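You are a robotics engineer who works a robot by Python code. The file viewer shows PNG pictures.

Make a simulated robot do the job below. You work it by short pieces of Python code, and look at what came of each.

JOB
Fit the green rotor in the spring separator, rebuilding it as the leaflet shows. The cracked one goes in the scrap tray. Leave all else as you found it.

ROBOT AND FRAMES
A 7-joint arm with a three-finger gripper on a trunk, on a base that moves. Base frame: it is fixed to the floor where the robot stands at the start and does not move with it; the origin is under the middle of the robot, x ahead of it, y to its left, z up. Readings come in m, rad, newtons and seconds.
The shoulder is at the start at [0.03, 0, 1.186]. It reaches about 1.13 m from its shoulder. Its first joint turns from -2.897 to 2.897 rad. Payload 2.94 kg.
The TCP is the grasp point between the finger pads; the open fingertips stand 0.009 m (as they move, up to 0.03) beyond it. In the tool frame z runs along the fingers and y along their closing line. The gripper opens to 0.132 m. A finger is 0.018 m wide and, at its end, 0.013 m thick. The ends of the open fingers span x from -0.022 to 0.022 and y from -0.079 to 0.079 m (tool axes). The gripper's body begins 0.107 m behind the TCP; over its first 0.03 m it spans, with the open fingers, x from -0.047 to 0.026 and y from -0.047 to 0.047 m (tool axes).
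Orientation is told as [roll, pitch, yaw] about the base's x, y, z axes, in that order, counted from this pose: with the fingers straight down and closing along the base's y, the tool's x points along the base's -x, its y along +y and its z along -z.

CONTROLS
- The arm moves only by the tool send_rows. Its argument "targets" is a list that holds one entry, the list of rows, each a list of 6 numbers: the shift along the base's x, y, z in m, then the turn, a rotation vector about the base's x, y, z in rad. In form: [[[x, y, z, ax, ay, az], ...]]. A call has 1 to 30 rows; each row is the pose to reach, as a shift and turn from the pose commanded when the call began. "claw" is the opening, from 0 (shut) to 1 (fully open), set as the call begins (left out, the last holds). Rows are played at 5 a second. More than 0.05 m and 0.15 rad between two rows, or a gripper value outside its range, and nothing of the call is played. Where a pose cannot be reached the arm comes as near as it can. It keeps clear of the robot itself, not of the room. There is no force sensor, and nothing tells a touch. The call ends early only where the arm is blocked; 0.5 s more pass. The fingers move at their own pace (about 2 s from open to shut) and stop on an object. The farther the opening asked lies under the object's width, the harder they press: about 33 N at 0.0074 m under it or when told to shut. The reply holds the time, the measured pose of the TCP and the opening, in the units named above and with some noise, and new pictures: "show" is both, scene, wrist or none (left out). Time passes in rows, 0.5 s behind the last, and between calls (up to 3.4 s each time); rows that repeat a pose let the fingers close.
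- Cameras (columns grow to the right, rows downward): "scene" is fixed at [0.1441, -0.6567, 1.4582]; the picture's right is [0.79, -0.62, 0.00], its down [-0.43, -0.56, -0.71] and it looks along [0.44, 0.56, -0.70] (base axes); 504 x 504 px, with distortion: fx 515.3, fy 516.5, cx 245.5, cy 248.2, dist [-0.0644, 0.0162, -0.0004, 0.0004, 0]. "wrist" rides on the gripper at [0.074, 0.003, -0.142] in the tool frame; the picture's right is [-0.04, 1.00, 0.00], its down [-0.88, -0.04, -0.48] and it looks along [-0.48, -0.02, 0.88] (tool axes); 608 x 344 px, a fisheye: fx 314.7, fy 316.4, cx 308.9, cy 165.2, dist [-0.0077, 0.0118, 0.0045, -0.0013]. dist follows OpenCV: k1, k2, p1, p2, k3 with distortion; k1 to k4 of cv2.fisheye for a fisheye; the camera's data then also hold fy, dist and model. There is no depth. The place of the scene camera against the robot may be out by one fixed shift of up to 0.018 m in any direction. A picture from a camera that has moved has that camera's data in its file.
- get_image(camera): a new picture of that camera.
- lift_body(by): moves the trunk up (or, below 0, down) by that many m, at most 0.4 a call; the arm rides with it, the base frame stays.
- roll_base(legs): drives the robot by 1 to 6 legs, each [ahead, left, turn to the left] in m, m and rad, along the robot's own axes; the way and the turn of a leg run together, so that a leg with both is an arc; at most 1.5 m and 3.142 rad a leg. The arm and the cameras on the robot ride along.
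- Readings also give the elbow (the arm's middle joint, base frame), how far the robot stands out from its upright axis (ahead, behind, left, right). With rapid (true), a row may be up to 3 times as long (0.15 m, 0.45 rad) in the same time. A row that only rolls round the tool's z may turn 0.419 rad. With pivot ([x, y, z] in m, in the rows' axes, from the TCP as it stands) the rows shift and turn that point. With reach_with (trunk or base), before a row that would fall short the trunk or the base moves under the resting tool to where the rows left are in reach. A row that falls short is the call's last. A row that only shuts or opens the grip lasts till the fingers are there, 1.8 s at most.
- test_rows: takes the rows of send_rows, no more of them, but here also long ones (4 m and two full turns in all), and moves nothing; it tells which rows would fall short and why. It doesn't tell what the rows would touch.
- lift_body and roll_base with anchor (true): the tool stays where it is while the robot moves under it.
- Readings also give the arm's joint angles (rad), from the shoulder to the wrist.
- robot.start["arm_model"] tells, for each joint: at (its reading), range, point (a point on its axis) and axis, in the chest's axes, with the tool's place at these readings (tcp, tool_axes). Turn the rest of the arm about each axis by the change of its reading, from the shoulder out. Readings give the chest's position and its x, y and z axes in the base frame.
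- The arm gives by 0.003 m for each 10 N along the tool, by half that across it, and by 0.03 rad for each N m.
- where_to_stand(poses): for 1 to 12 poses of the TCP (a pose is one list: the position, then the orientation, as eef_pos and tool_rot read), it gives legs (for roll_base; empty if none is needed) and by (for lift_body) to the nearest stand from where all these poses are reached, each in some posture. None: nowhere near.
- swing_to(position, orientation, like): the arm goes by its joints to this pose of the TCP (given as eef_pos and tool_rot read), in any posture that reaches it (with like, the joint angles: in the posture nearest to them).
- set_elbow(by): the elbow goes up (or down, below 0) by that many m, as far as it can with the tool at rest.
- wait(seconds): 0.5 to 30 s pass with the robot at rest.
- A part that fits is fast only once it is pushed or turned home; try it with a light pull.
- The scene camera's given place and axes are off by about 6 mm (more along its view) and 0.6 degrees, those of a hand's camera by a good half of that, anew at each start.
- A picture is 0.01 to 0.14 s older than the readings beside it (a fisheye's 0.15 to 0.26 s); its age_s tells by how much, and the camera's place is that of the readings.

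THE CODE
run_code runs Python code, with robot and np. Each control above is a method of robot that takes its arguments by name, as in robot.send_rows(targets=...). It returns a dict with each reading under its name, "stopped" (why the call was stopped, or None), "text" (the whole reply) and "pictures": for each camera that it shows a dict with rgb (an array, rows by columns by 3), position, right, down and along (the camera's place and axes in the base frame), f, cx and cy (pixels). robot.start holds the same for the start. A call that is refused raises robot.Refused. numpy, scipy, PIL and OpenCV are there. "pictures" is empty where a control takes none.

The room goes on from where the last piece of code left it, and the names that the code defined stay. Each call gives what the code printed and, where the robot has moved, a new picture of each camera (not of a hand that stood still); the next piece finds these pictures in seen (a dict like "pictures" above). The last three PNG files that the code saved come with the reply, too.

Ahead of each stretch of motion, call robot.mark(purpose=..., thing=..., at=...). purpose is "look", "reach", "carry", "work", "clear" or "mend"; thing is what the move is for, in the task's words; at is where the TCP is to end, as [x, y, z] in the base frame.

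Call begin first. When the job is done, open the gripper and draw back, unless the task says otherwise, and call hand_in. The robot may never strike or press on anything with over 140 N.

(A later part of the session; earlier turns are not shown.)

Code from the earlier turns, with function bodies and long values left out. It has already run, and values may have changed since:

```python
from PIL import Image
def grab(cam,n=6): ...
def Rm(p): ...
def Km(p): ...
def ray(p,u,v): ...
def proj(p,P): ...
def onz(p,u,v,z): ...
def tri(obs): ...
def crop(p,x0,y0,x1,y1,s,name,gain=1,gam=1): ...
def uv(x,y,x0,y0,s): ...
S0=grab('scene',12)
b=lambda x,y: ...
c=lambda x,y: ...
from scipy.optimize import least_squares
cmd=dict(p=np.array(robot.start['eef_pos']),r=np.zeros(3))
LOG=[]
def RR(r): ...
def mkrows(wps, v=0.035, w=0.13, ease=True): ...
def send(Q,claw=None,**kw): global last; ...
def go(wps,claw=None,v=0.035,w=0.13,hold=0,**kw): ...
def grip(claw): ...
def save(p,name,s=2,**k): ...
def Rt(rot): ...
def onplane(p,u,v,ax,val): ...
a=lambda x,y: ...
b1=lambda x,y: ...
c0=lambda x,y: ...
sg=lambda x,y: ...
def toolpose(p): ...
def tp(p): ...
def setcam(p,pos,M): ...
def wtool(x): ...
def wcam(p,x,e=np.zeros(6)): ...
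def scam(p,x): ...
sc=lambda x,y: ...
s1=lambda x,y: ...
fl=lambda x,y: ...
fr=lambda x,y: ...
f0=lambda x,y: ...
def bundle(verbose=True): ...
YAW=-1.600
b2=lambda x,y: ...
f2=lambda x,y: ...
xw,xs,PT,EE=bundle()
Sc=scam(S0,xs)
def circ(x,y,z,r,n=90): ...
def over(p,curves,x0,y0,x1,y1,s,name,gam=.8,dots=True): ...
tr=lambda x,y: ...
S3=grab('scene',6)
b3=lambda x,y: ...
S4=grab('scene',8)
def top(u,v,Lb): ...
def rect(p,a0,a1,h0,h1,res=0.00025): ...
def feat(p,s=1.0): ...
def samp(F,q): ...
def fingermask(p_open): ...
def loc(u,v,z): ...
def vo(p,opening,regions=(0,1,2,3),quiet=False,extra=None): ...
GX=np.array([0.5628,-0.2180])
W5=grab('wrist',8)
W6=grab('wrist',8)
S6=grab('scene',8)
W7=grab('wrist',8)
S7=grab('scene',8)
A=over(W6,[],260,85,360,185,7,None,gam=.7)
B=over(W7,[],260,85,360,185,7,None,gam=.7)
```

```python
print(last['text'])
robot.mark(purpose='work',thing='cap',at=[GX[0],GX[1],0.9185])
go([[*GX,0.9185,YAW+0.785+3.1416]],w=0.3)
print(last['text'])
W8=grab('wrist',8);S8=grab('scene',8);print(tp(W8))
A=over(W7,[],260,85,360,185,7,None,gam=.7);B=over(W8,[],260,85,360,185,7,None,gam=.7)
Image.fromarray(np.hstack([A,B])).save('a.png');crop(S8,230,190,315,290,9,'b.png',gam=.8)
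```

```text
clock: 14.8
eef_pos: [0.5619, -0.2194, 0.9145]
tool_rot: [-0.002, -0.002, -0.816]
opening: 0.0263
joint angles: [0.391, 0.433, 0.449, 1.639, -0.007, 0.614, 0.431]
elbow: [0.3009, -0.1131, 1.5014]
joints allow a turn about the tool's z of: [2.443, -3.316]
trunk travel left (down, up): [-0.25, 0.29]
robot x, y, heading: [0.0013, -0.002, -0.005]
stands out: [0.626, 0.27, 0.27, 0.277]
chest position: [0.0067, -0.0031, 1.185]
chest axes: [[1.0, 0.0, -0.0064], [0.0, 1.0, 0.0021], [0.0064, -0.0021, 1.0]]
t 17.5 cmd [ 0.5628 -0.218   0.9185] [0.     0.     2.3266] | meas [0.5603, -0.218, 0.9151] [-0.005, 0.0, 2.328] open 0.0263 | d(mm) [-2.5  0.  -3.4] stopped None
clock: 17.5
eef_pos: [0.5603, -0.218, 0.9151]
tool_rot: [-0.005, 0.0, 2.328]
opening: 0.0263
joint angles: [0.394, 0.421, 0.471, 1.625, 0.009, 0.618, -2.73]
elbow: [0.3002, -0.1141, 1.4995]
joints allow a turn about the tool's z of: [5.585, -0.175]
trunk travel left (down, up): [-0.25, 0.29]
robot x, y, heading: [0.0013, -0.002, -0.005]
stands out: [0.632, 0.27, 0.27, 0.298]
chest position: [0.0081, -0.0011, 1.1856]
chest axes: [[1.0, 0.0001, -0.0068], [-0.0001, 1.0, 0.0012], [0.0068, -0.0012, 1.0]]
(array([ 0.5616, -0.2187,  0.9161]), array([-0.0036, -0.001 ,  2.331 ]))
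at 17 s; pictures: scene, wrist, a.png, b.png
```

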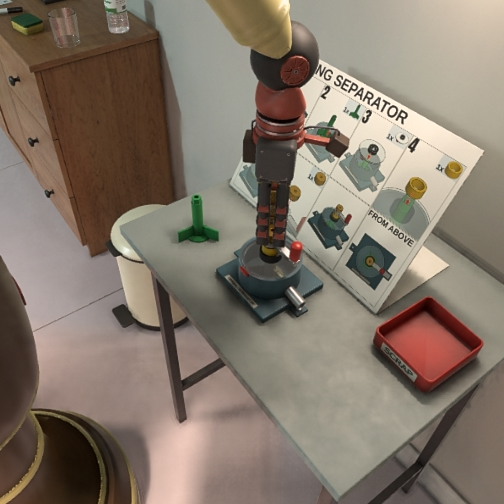

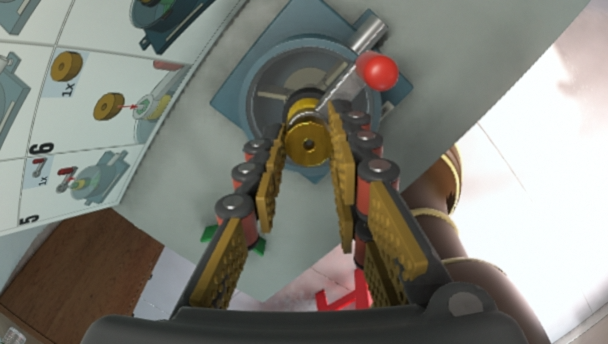

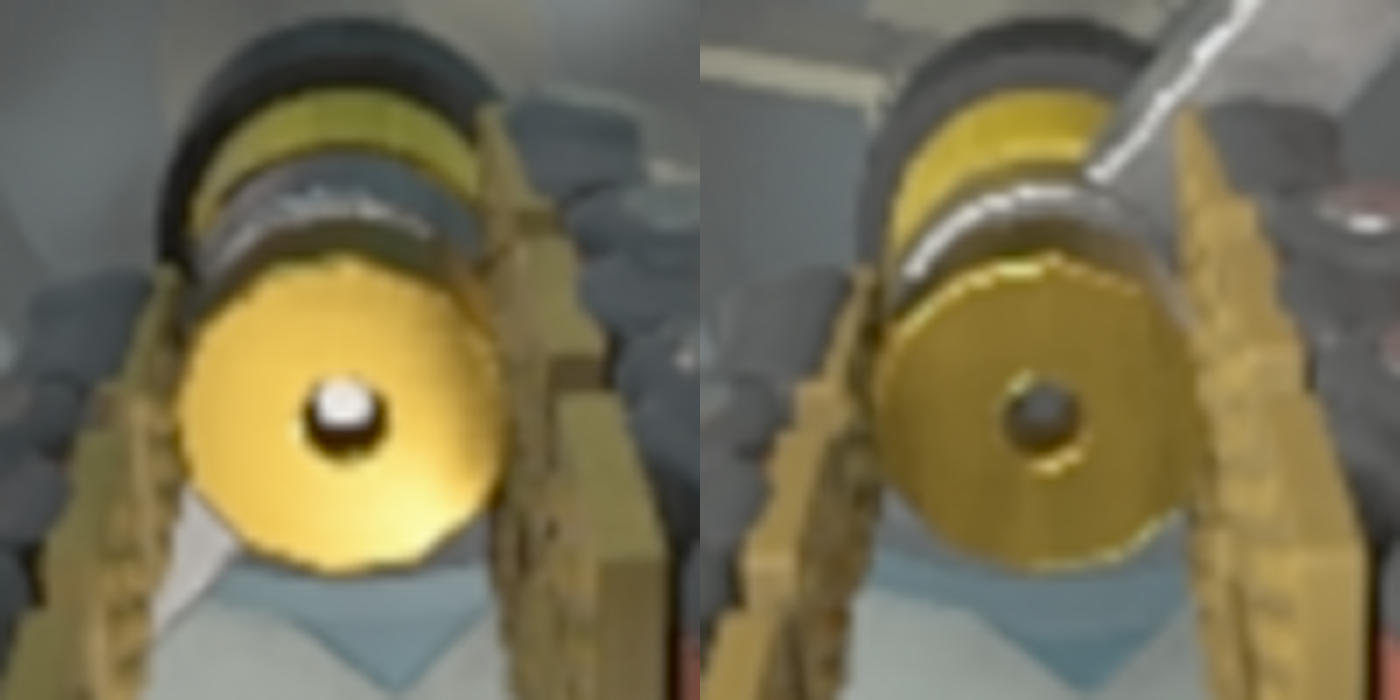

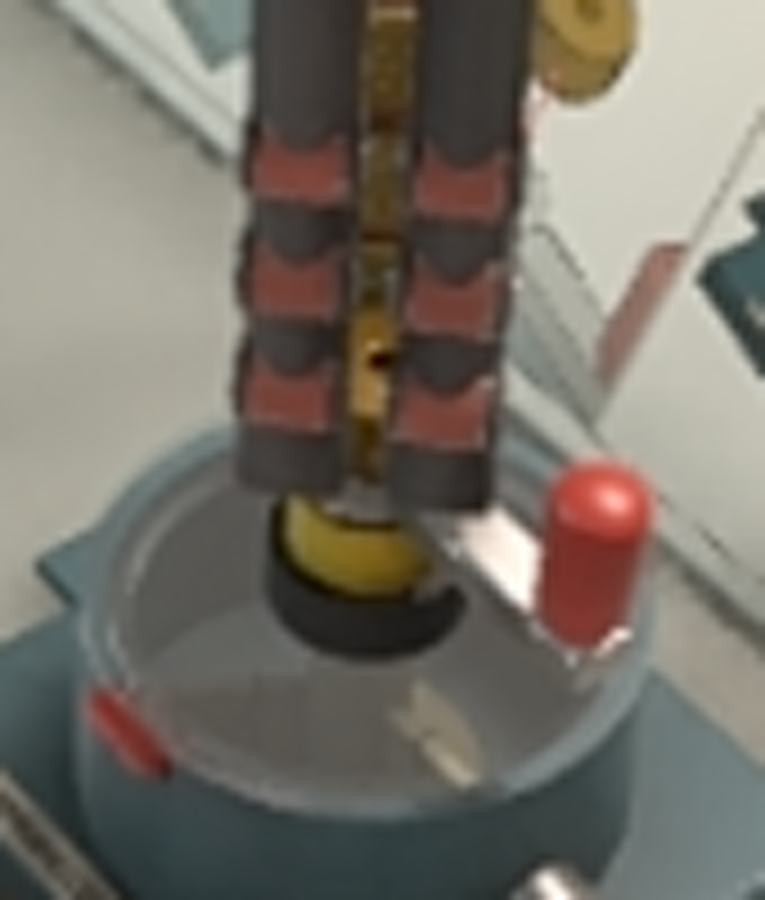

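```python
def shift(pa,pb,x0,y0,x1,y1,s=.8):
    Fa,Fb=feat(pa,s),feat(pb,s);xx,yy=np.meshgrid(np.arange(x0,x1,.5),np.arange(y0,y1,.5));q=np.c_[xx.ravel(),yy.ravel()]
    f=samp(Fa,q)
    def r(d):
        g=samp(Fb,q+d);return (g*np.sqrt((f@f)/(g@g))-f)/.1
    return least_squares(r,[0.01,0.01],loss='soft_l1').x
for n,p in(('S3',S3),('S7',S7),('S8',S8)):
    print(n,'ball',shift(S6,p,250,25,322,85),'red',shift(S6,p,254,85,308,118),'bg',shift(S6,p,330,90,440,200),'hole',shift(S6,p,270,227,274,233))
print(proj(Sc,[[.562,-.218,1.16],[.562,-.218,1.161]]),proj(Sc,[[.562,-.218,.899],[.562,-.218,.900]]))
Image.fromarray(np.hstack([over(p,[],262,218,284,246,18,None) for p in(S0,S6,S8)])).save('a.png')
Image.fromarray(np.hstack([over(p,[],294,130,324,162,15,None,gam=.6) for p in(W6,W7,W8)])).save('b.png')
print(shift(W7,W8,285,115,330,170),shift(W7,W8,295,85,320,102),shift(W7,W8,280,28,335,45),shift(W7,W8,305,170,328,188),shift(W7,W8,208,80,235,115))
```

```text
S3 ball [-0.1202 -1.7498] red [-0.1559 -1.6281] bg [0.0001 0.0005] hole [-0.0217  0.0192]
S7 ball [ 0.0657 -0.4402] red [ 0.0894 -0.3406] bg [0.     0.0003] hole [-1.2212  2.33  ]
S8 ball [-0.2786 -0.4135] red [-0.1749 -0.4716] bg [0.     0.0025] hole [ 0.4372 -0.0299]
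[[281.576   72.1233]
 [281.6218  71.3513]] [[272.0939 229.7562]
 [272.1226 229.2855]]
[-0.3352 -0.6513] [-0.6546  0.2941] [8.0175 3.4255] [-1.3591 -0.6795] [1.8845 0.3465]
at 17 s; pictures: a.png, b.png
```

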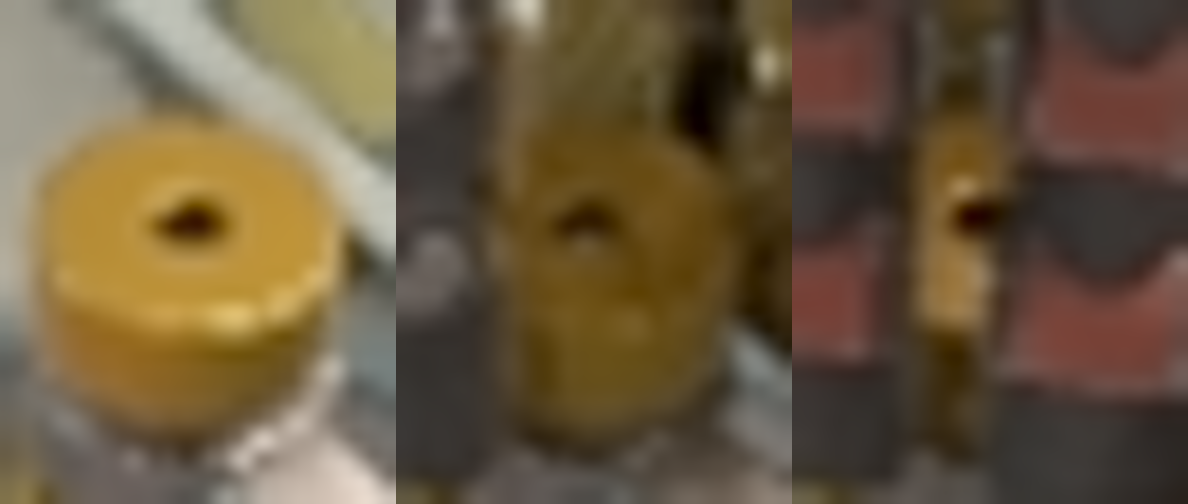

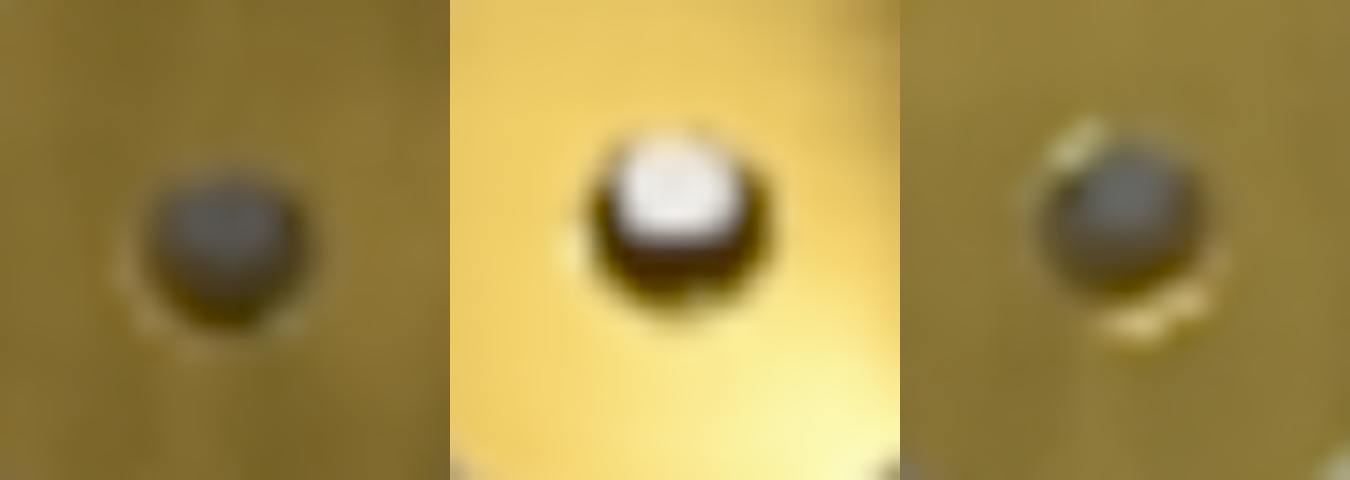

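```python
robot.mark(purpose='work',thing='cap',at=[GX[0],GX[1],0.928])
go([[*GX,0.928]],v=0.0015,hold=1)
W9=grab('wrist',8);S9=grab('scene',8);print(tp(W9))
A=over(W8,[],260,85,360,185,7,None,gam=.7);B=over(W9,[],260,85,360,185,7,None,gam=.7)
Image.fromarray(np.hstack([A,B])).save('a.png');crop(S9,230,190,315,290,9,'b.png',gam=.8)
```

```text
t 19.3 cmd [ 0.5628 -0.218   0.928 ] [0.     0.     2.3266] | meas [0.5602, -0.218, 0.9153] [-0.007, -0.002, 2.33] open 0.0263 | d(mm) [ -2.6   0.  -12.7] stopped None
(array([ 0.5615, -0.2186,  0.9163]), array([-0.0055, -0.0018,  2.3328]))
at 19 s; pictures: scene, wrist, a.png, b.png
```

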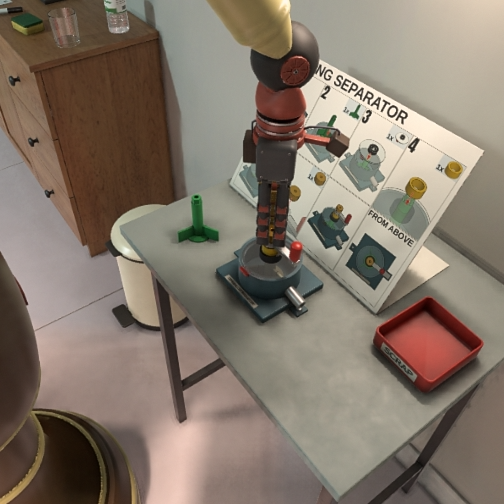

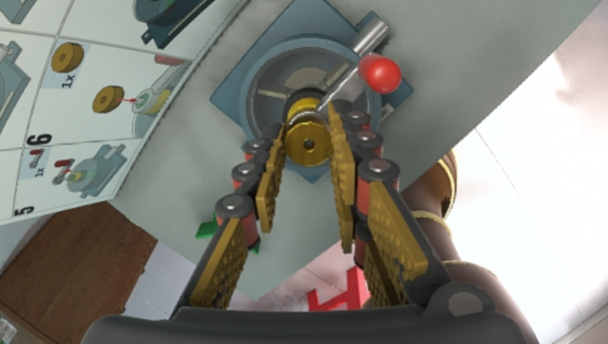

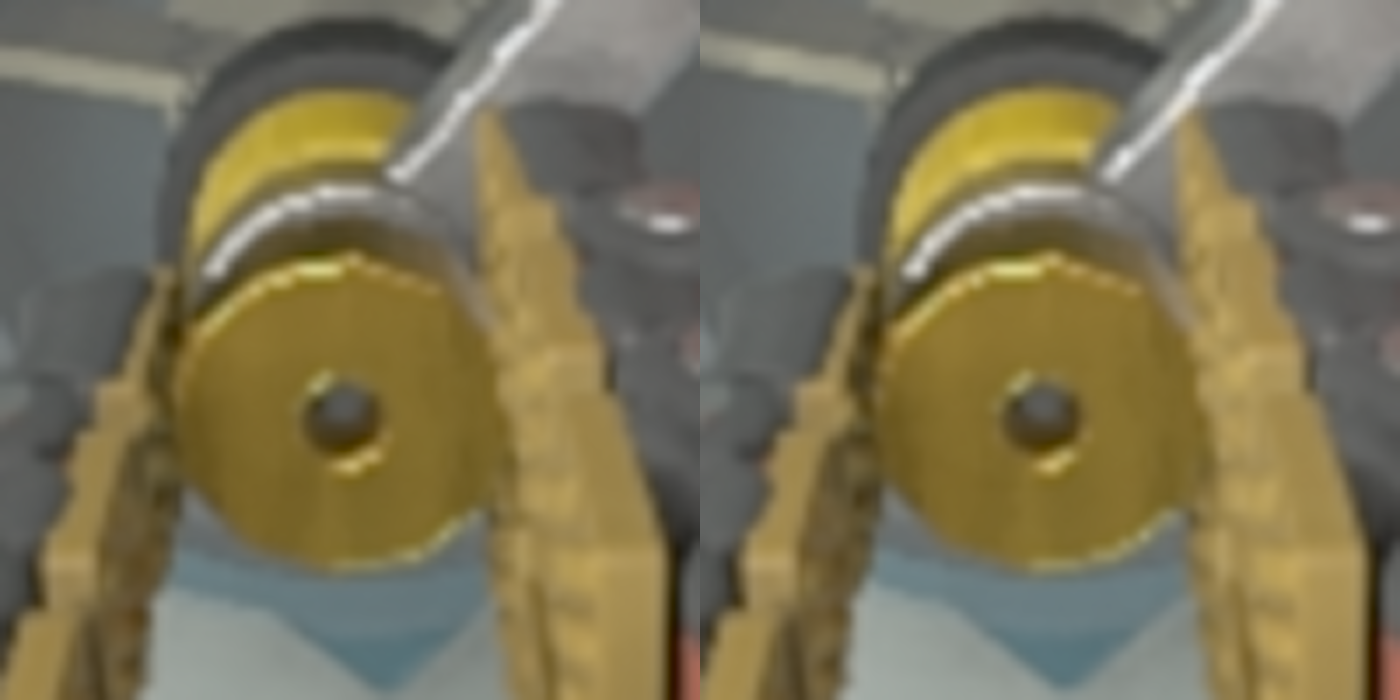

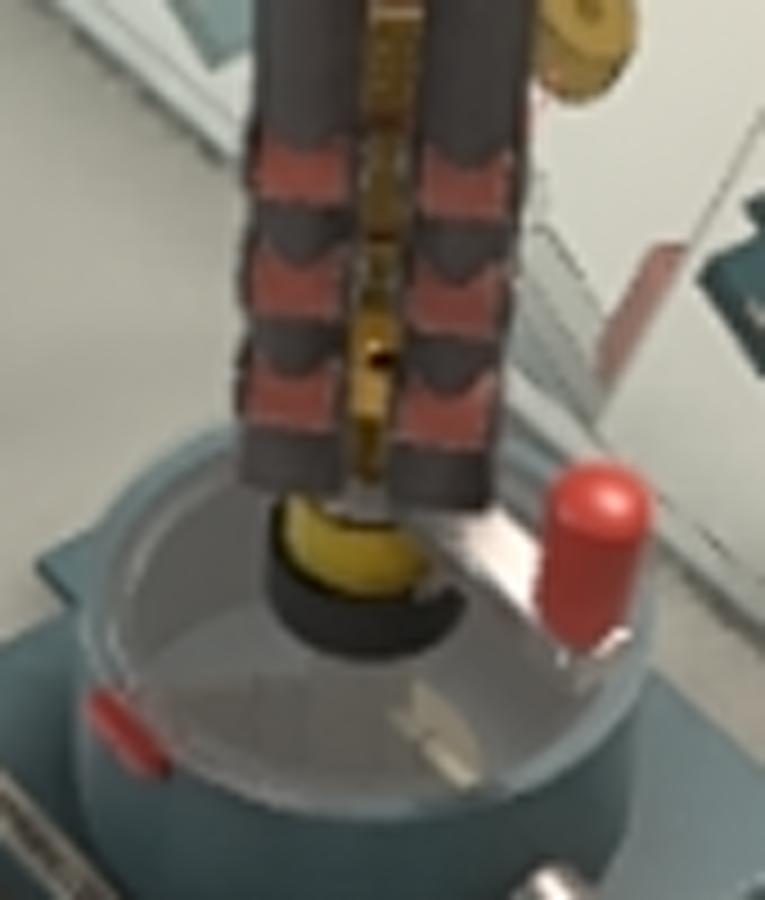

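```python
S9=grab('scene',8);W9=grab('wrist',8)
def send(Q,claw=None,**kw):
    R0=RR(cmd['r']);rows=[]
    for q in Q:
        if np.allclose(q[3:5],cmd['r'][:2]): rv=[0,0,q[5]-cmd['r'][2]]
        else: rv=(RR(q[3:])*R0.inv()).as_rotvec()
        rows.append(list(map(float,np.r_[q[:3]-cmd['p'],rv])))
    a=dict(targets=[rows]); a.update(kw)
    if claw is not None: a['claw']=float(claw)
    r=robot.send_rows(**a)
    cmd['p']=np.array(Q[-1][:3]);cmd['r']=np.array(Q[-1][3:])
    global last; last=r
    LOG.append((cmd['p'].copy(),cmd['r'].copy(),r['eef_pos'],r['tool_rot'],r['opening']))
    print('t',r['clock'],'cmd',cmd['p'],cmd['r'],'| meas',r['eef_pos'],r['tool_rot'],'open',r['opening'],'| d(mm)',((np.array(r['eef_pos'])-cmd['p'])*1e3).round(1),'stopped',r['stopped'])
    return r
GX=np.array([0.5623,-0.2179]);YA,YB=-3.1,2.3266
robot.mark(purpose='work',thing='cap',at=[GX[0],GX[1],0.9155])
go([[*GX,0.9155]],v=0.007)
grip(0.26)
go([[*GX,0.9155,YA]],w=0.39)
print(last['joint angles'])
```

```text
t 20.0 cmd [ 0.5623 -0.2179  0.9155] [0.     0.     2.3266] | meas [0.5601, -0.218, 0.9153] [-0.007, -0.001, 2.331] open 0.0263 | d(mm) [-2.2 -0.1 -0.2] stopped None
t 21.1 cmd [ 0.5623 -0.2179  0.9155] [0.     0.     2.3266] | meas [0.5605, -0.2195, 0.9163] [0.002, 0.0, 2.329] open 0.034 | d(mm) [-1.8 -1.6  0.8] stopped None
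t 24.6 cmd [ 0.5623 -0.2179  0.9155] [ 0.   0.  -3.1] | meas [0.5609, -0.2199, 0.9161] [0.001, 0.001, -3.108] open 0.034 | d(mm) [-1.4 -2.   0.6] stopped None
[0.393, 0.407, 0.503, 1.6, 0.002, 0.627, 2.71]
at 25 s; pictures: scene, wrist
```

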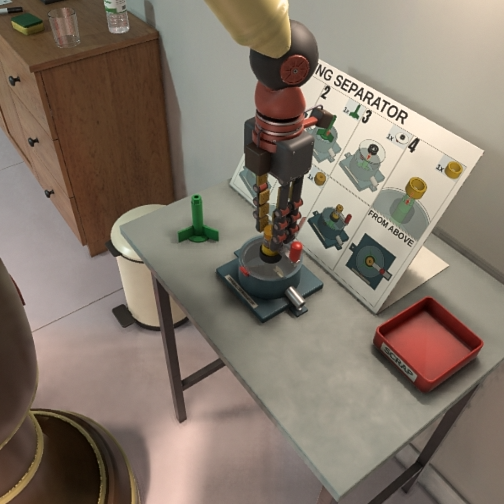

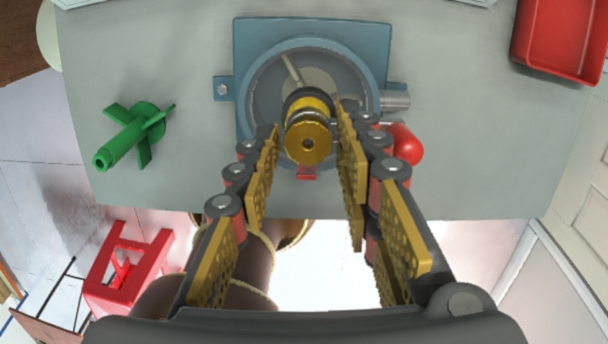

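```python
S10=grab('scene',8);W10=grab('wrist',8);print(tp(W10))
Image.fromarray(np.hstack([over(p,[],258,216,304,262,10,None) for p in(S0,S4,S10)])).save('a.png')
crop(W10,260,85,360,185,9,'b.png',gam=.7)
print(shift(S0,S10,268,226,276,234),shift(S0,S10,288,238,303,262))
```

```text
(array([ 0.5618, -0.219 ,  0.916 ]), array([ 0.0013,  0.0037, -3.1041]))
[-0.1008 -2.7848] [0.679  0.3455]
at 25 s; pictures: a.png, b.png
```

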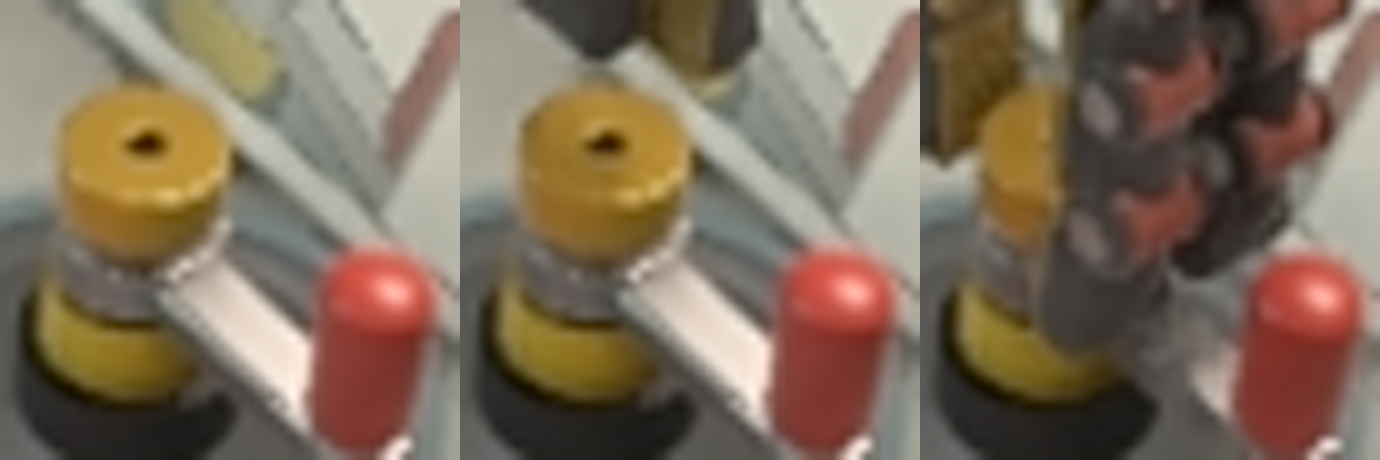

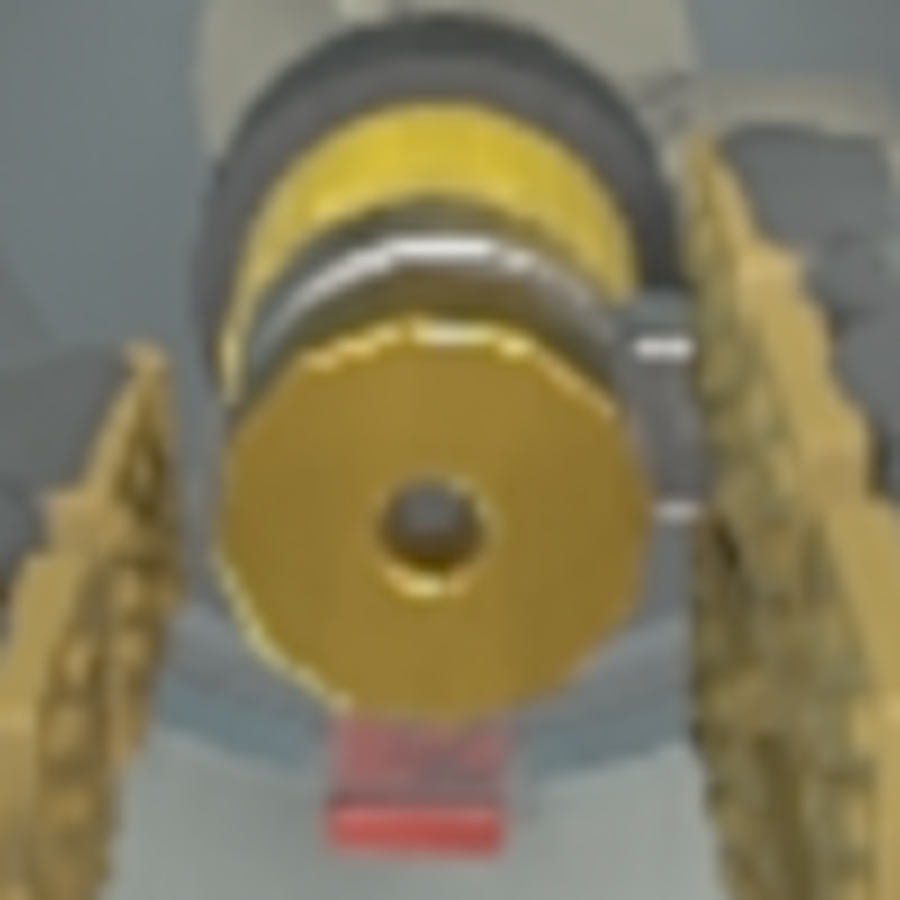

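```python
robot.mark(purpose='work',thing='cap',at=[GX[0],GX[1],0.919])
grip(0.0)
Q=np.array([[*GX,0.919,0,0,YA+0.12]]+[[*GX,0.919,0,0,y] for y in np.linspace(YA+.45,YB-.15,15)]+[[*GX,0.919,0,0,YB]]*2)
send(Q)
```

```text
t 25.5 cmd [ 0.5623 -0.2179  0.9155] [ 0.   0.  -3.1] | meas [0.5609, -0.2195, 0.9162] [-0.002, 0.0, -3.101] open 0.0262 | d(mm) [-1.4 -1.6  0.7] stopped None
t 29.4 cmd [ 0.5623 -0.2179  0.919 ] [0.     0.     2.3266] | meas [0.5609, -0.218, 0.917] [-0.003, -0.004, 2.332] open 0.0262 | d(mm) [-1.4 -0.1 -2. ] stopped None
at 29 s; pictures: scene, wrist
```

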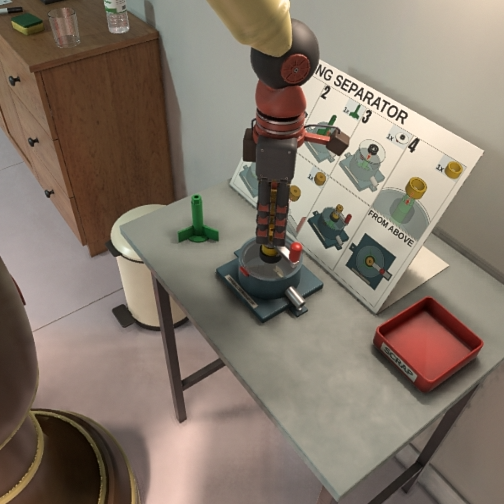

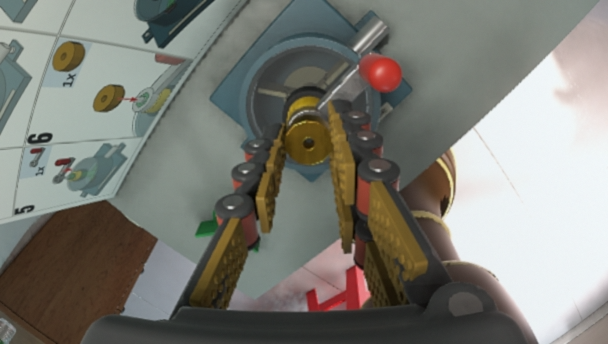

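```python
S11=grab('scene',8);W11=grab('wrist',8);print(tp(W11))
Image.fromarray(np.hstack([over(p,[],250,205,304,262,10,None) for p in(S9,S11)])).save('a.png')
Image.fromarray(np.hstack([over(p,[],260,85,360,185,7,None,gam=.7) for p in(W9,W11)])).save('b.png')
print(shift(S9,S11,256,200,288,240),shift(S9,S11,270,227,274,233))
```

```text
(array([ 0.5617, -0.2182,  0.9187]), array([-0.0019, -0.0042,  2.3347]))
[-0.0993 -0.9039] [ 0.1425 -0.2563]
at 29 s; pictures: a.png, b.png
```

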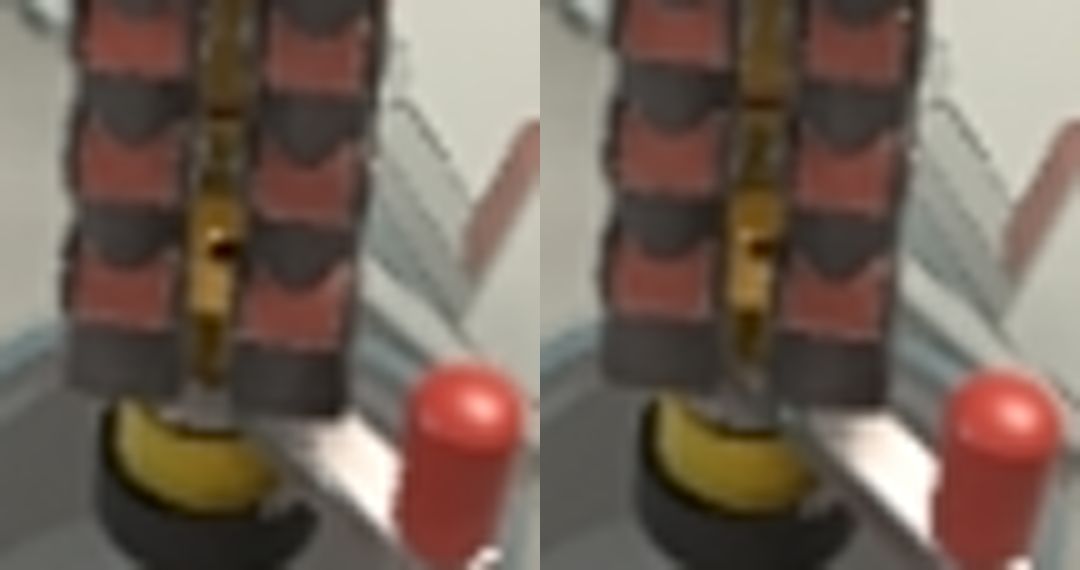

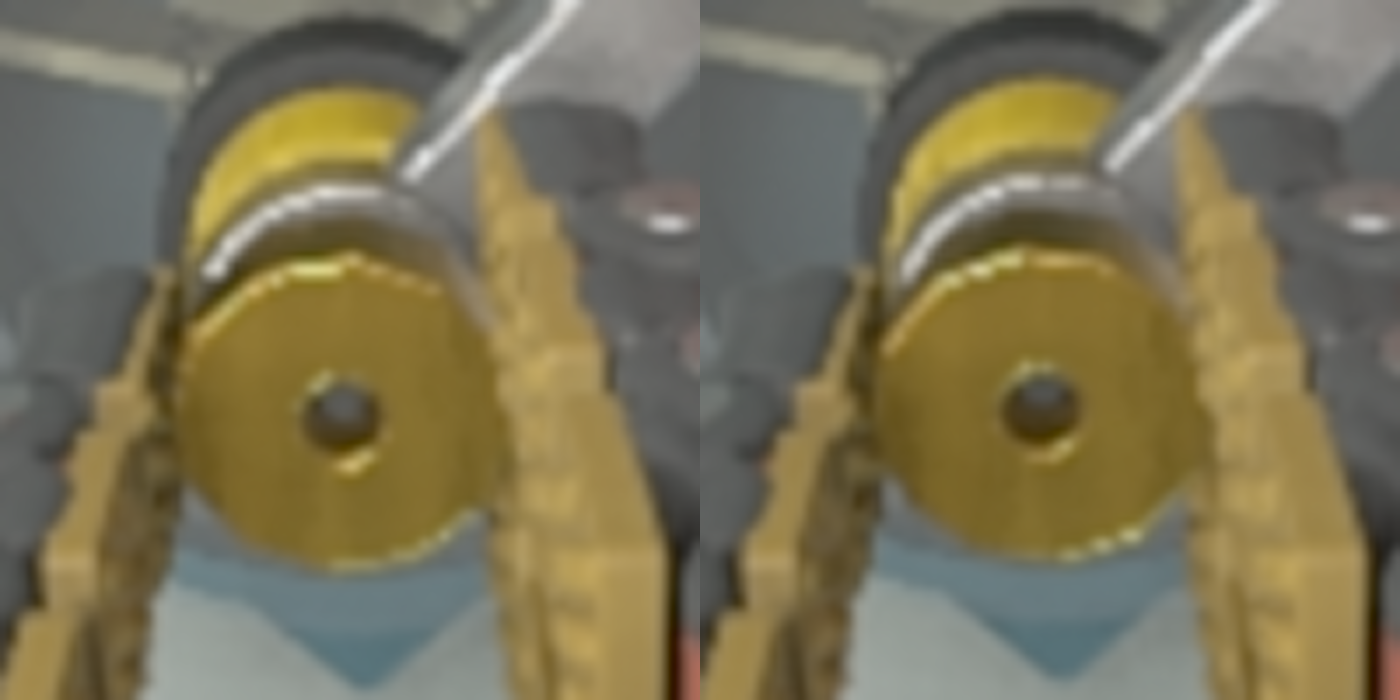

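```python
YA,YB=-3.2,2.45
turned=0.785+3.1416+5.4266
def unscrew(zg,pull=0.004):
    global turned
    robot.mark(purpose='work',thing='cap',at=[GX[0],GX[1],zg+pull])
    y0=cmd['r'][2]
    Q=np.array([[*GX,zg,0,0,y0]]*2+[[*GX,zg,0,0,y] for y in np.linspace(y0-.2,YA+.15,15)]+[[*GX,zg,0,0,YA]])
    send(Q[:1],claw=0.26); send(Q[2:])
    grip(0.0)
    Q=np.array([[*GX,zg+pull,0,0,YA+0.12]]+[[*GX,zg+pull,0,0,y] for y in np.linspace(YA+.45,YB-.15,15)]+[[*GX,zg+pull,0,0,YB]])
    send(Q);turned+=YB-YA;print('turns',turned/2/np.pi)
unscrew(0.9165)
```

```text
t 30.3 cmd [ 0.5623 -0.2179  0.9165] [0.     0.     2.3266] | meas [0.5602, -0.2186, 0.918] [-0.003, -0.002, 2.325] open 0.034 | d(mm) [-2.1 -0.7  1.5] stopped None
t 33.9 cmd [ 0.5623 -0.2179  0.9165] [ 0.   0.  -3.2] | meas [0.5601, -0.2186, 0.9176] [-0.001, 0.002, 3.081] open 0.034 | d(mm) [-2.2 -0.7  1.1] stopped None
t 35.1 cmd [ 0.5623 -0.2179  0.9165] [ 0.   0.  -3.2] | meas [0.5604, -0.2185, 0.9177] [-0.003, 0.0, 3.081] open 0.0262 | d(mm) [-1.9 -0.6  1.2] stopped None
t 38.9 cmd [ 0.5623 -0.2179  0.9205] [0.   0.   2.45] | meas [0.562, -0.2183, 0.9175] [-0.003, -0.003, 2.45] open 0.0262 | d(mm) [-0.3 -0.4 -3. ] stopped None
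turns 2.387833442196324
at 39 s; pictures: scene, wrist
```

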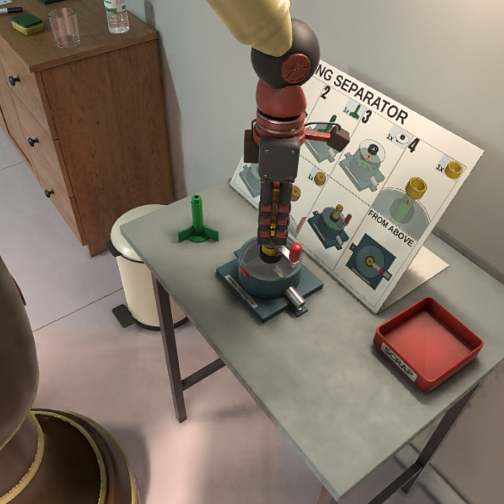

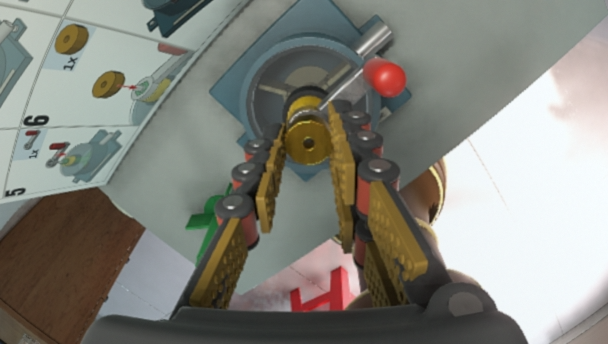

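```python
S12=grab('scene',8);W12=grab('wrist',8);print(tp(W12))
Image.fromarray(np.hstack([over(p,[],250,205,304,262,8,None) for p in(S9,S11,S12)])).save('a.png')
Image.fromarray(np.hstack([over(p,[],270,85,350,175,6,None,gam=.7) for p in(W9,W11,W12)])).save('b.png')
```

```text
(array([ 0.5626, -0.2189,  0.9187]), array([-0.0049, -0.0034,  2.4512]))
at 39 s; pictures: a.png, b.png
```

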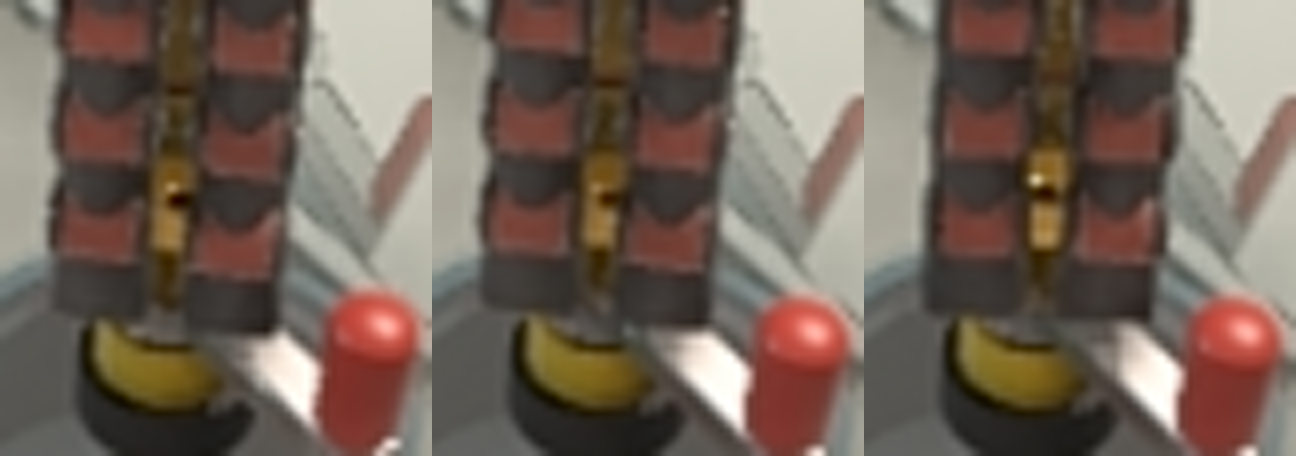

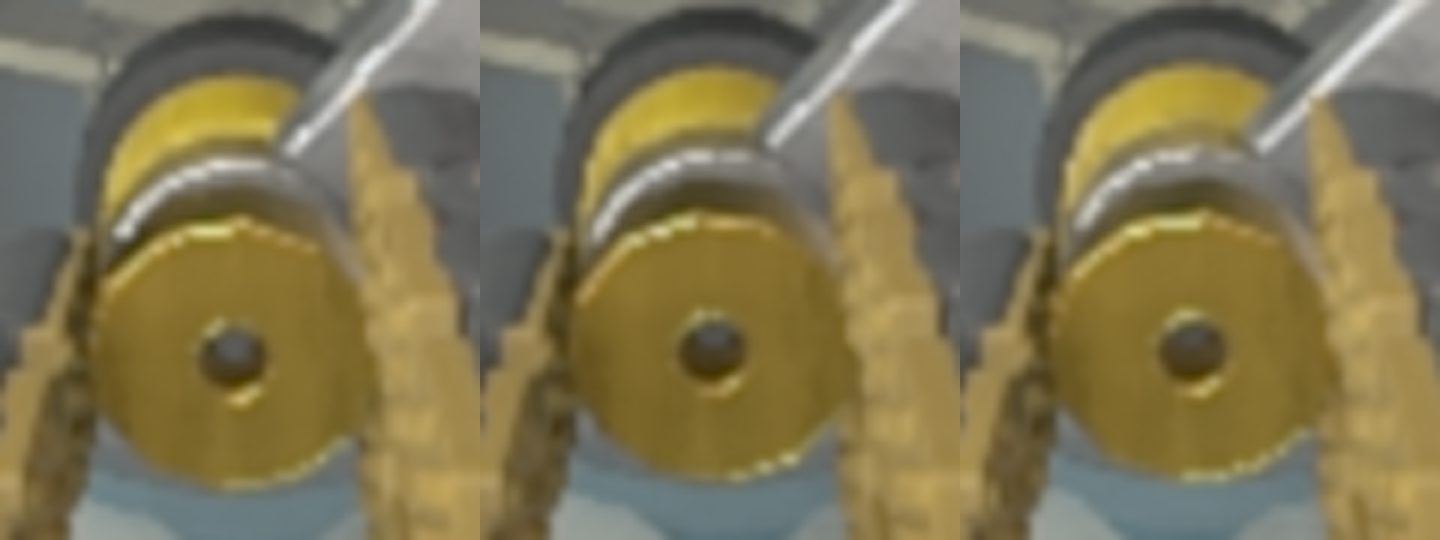

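```python
unscrew(0.917,0.0045)
```

```text
t 39.9 cmd [ 0.5623 -0.2179  0.917 ] [0.   0.   2.45] | meas [0.5599, -0.2184, 0.9184] [-0.003, -0.003, 2.45] open 0.0339 | d(mm) [-2.4 -0.5  1.4] stopped None
t 43.4 cmd [ 0.5623 -0.2179  0.917 ] [ 0.   0.  -3.2] | meas [0.5597, -0.2189, 0.9182] [0.0, 0.003, 3.076] open 0.0339 | d(mm) [-2.6 -1.   1.2] stopped None
t 44.4 cmd [ 0.5623 -0.2179  0.917 ] [ 0.   0.  -3.2] | meas [0.5614, -0.2188, 0.9187] [-0.001, 0.002, 3.078] open 0.0268 | d(mm) [-0.9 -0.9  1.7] stopped None
t 48.2 cmd [ 0.5623 -0.2179  0.9215] [0.   0.   2.45] | meas [0.5611, -0.2179, 0.9194] [-0.004, -0.001, 2.455] open 0.0263 | d(mm) [-1.2  0.  -2.1] stopped None
turns 3.2870588706655326
at 48 s; pictures: scene, wrist
```

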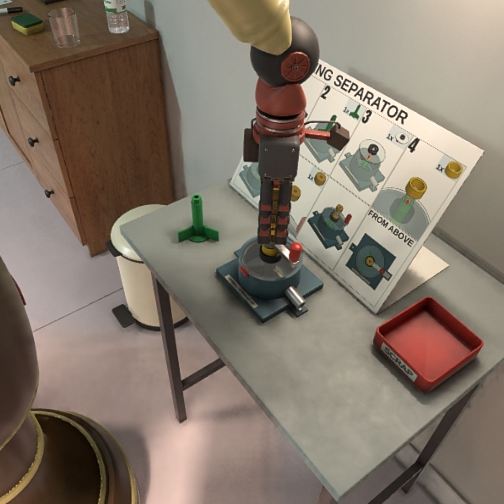

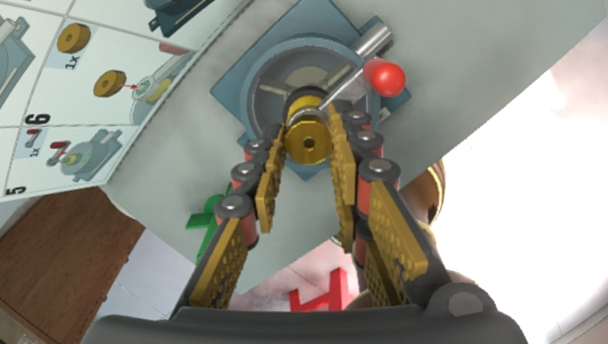

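```python
S13=grab('scene',8);W13=grab('wrist',8);print(tp(W13))
Image.fromarray(np.hstack([over(p,[],250,205,304,262,8,None) for p in(S11,S12,S13)])).save('a.png')
Image.fromarray(np.hstack([over(p,[],270,85,350,175,6,None,gam=.7) for p in(W11,W12,W13)])).save('b.png')
print(shift(S12,S13,256,200,288,240),shift(S12,S13,271,222,274,238),shift(W12,W13,292,128,324,163),shift(W12,W13,290,83,322,102))
```

```text
(array([ 0.5621, -0.2171,  0.9196]), array([-0.0043, -0.0006,  2.4574]))
[ 0.0564 -0.7029] [ 0.1406 -0.3829] [ 0.1377 -0.1978] [ 0.1756 -0.0532]
at 48 s; pictures: a.png, b.png
```

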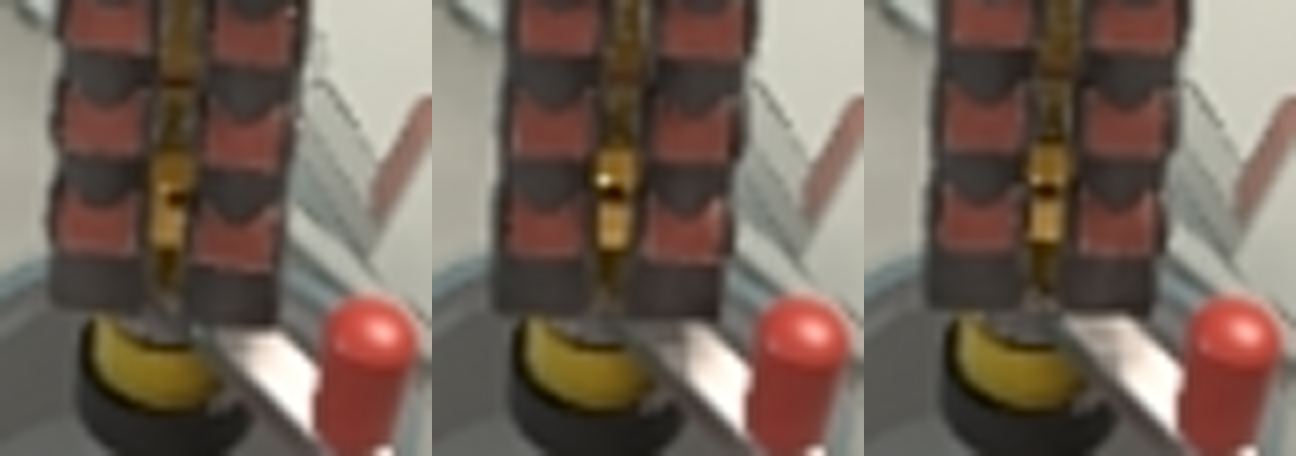

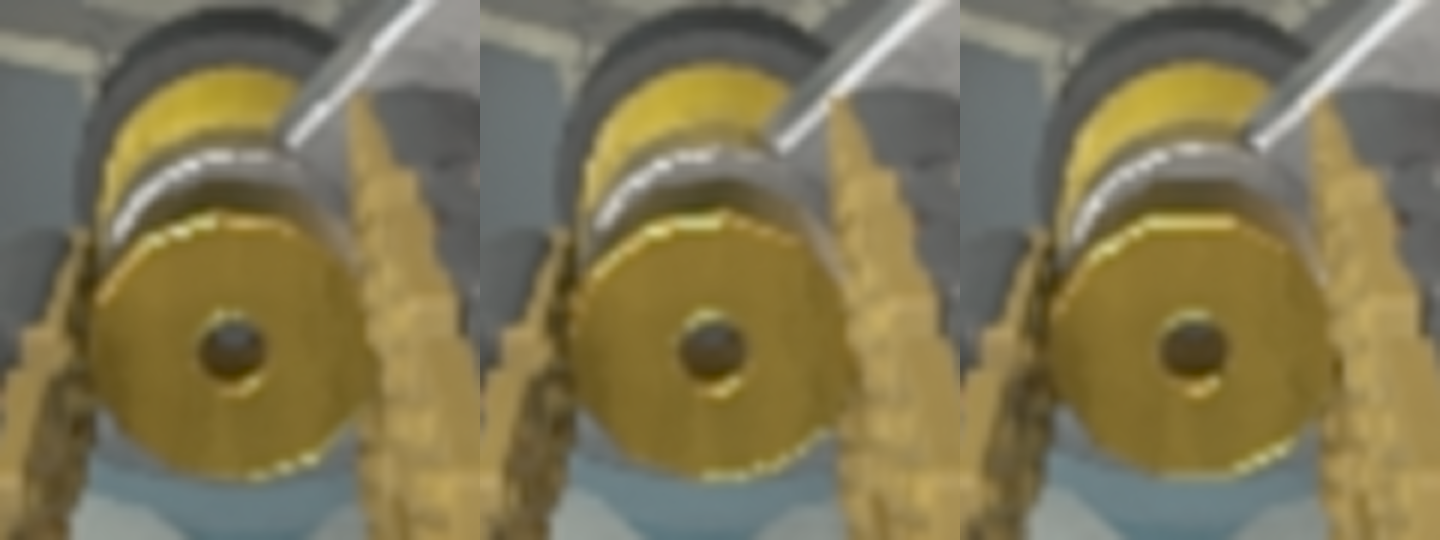

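```python
zg=0.917
for i in range(3):
    zg+=0.0007
    unscrew(zg,0.005)
    if last['stopped'] or last['eef_pos'][2]-cmd['p'][2]>-0.0007: break
```

```text
t 49.1 cmd [ 0.5623 -0.2179  0.9177] [0.   0.   2.45] | meas [0.561, -0.2193, 0.9187] [-0.004, -0.002, 2.447] open 0.0344 | d(mm) [-1.3 -1.4  1. ] stopped None
t 52.6 cmd [ 0.5623 -0.2179  0.9177] [ 0.   0.  -3.2] | meas [0.5608, -0.2194, 0.9182] [-0.003, 0.002, 3.082] open 0.0344 | d(mm) [-1.5 -1.5  0.5] stopped None
t 53.6 cmd [ 0.5623 -0.2179  0.9177] [ 0.   0.  -3.2] | meas [0.561, -0.217, 0.9184] [-0.005, 0.002, 3.082] open 0.0266 | d(mm) [-1.3  0.9  0.7] stopped None
t 57.6 cmd [ 0.5623 -0.2179  0.9227] [0.   0.   2.45] | meas [0.5611, -0.2192, 0.9223] [-0.003, 0.0, 2.455] open 0.0266 | d(mm) [-1.2 -1.3 -0.4] stopped None
turns 4.186284299134741
at 58 s; pictures: scene, wrist
```

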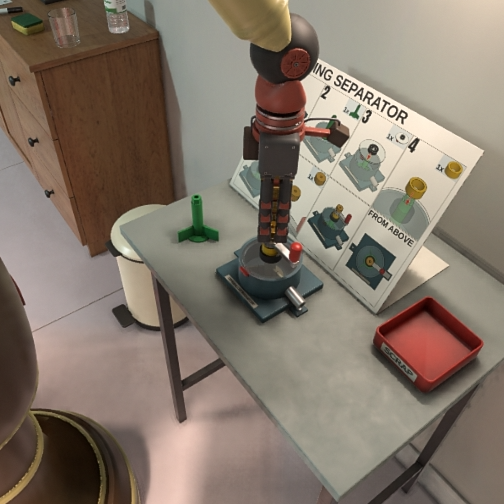

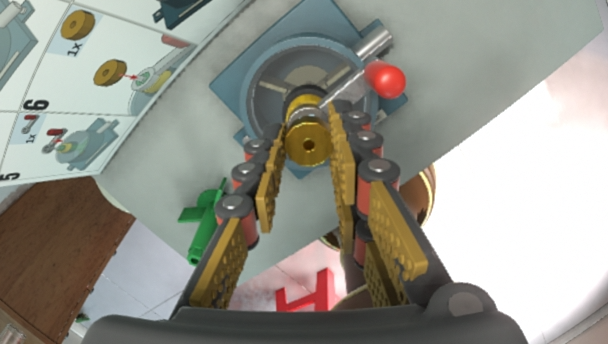

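```python
S14=grab('scene',8);W14=grab('wrist',8);print(tp(W14))
Image.fromarray(np.hstack([over(p,[],250,205,304,262,8,None) for p in(S13,S14)])).save('a.png')
Image.fromarray(np.hstack([over(p,[],270,75,350,175,8,None,gam=.7) for p in(W13,W14)])).save('b.png')
print(shift(S13,S14,256,200,288,240),shift(S13,S14,271,222,274,238),shift(W13,W14,292,128,324,163))
```

```text
(array([ 0.5632, -0.218 ,  0.9224]), array([-0.0011,  0.0011,  2.4533]))
[ 0.1248 -1.8156] [ 0.1811 -2.07  ] [-0.206  1.661]
at 58 s; pictures: a.png, b.png
```

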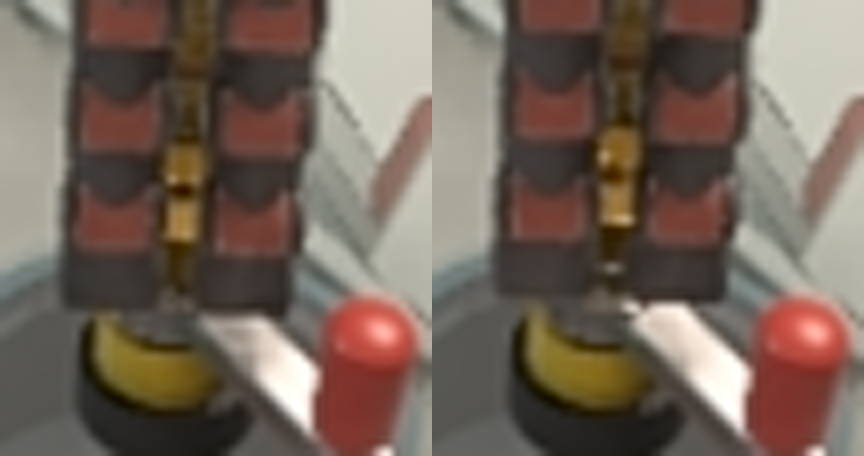

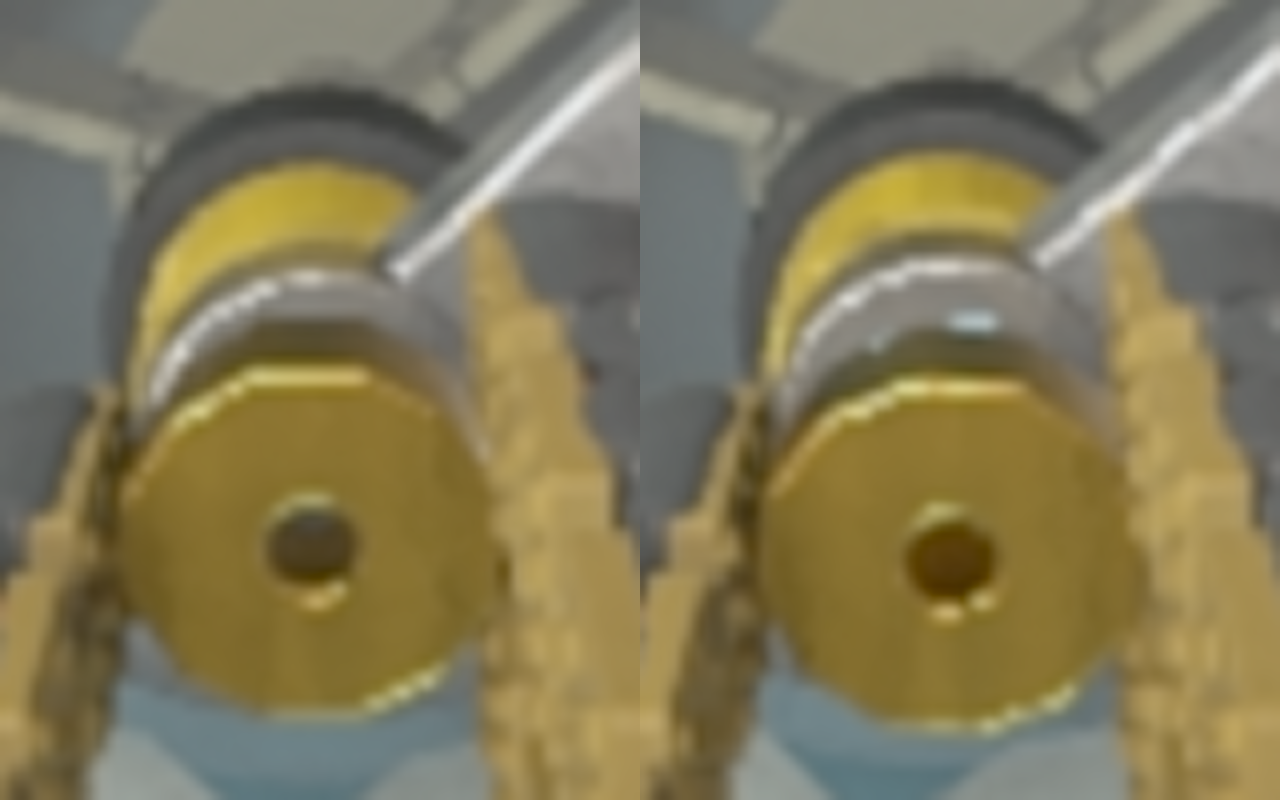

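```python
Y2=YAW+np.pi
PCAP=np.array([0.455,-0.315])
robot.mark(purpose='carry',thing='cap',at=[*PCAP,0.8095])
go([[*GX,0.936],[0.560,-0.2185,0.951],[0.51,-0.245,0.953,2.1],[0.465,-0.30,0.90,1.65],[*PCAP,0.835,Y2],[*PCAP,0.8095,Y2]],v=[0.008,0.015,0.03,0.035,0.03,0.009],w=0.14)
```

```text
t 60.9 cmd [ 0.455  -0.315   0.8095] [0.     0.     1.5416] | meas [0.4536, -0.3141, 0.8096] [0.002, -0.004, 1.54] open 0.0 | d(mm) [-1.4  0.9  0.1] stopped None
at 61 s; pictures: scene, wrist
```

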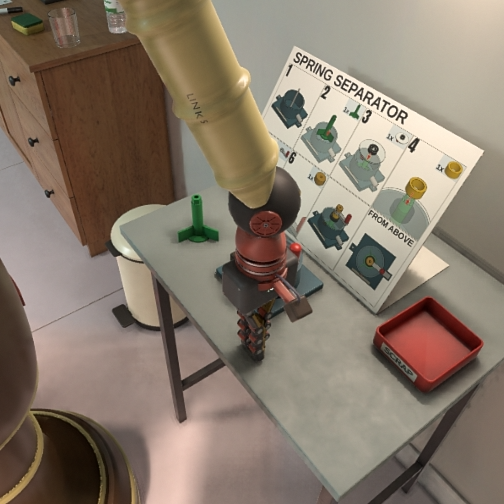

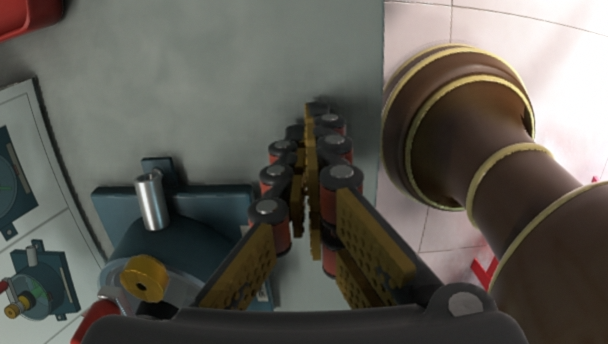

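```python
S15=grab('scene',8);W15=grab('wrist',8);print(tp(W15))
q=proj(Sc,[*PCAP,.79])[0].astype(int);print(q)
over(S15,[circ(*PCAP,.78,.0135,30)],q[0]-40,q[1]-50,q[0]+40,q[1]+30,11,'a.png')
crop(W15,260,85,360,185,9,'b.png',gam=.7)
over(S15,[],245,205,310,270,13,'c.png')
```

```text
(array([ 0.4541, -0.3146,  0.8096]), array([ 0.0027, -0.0049,  1.5396]))
[256 345]
at 61 s; pictures: a.png, b.png, c.png
```

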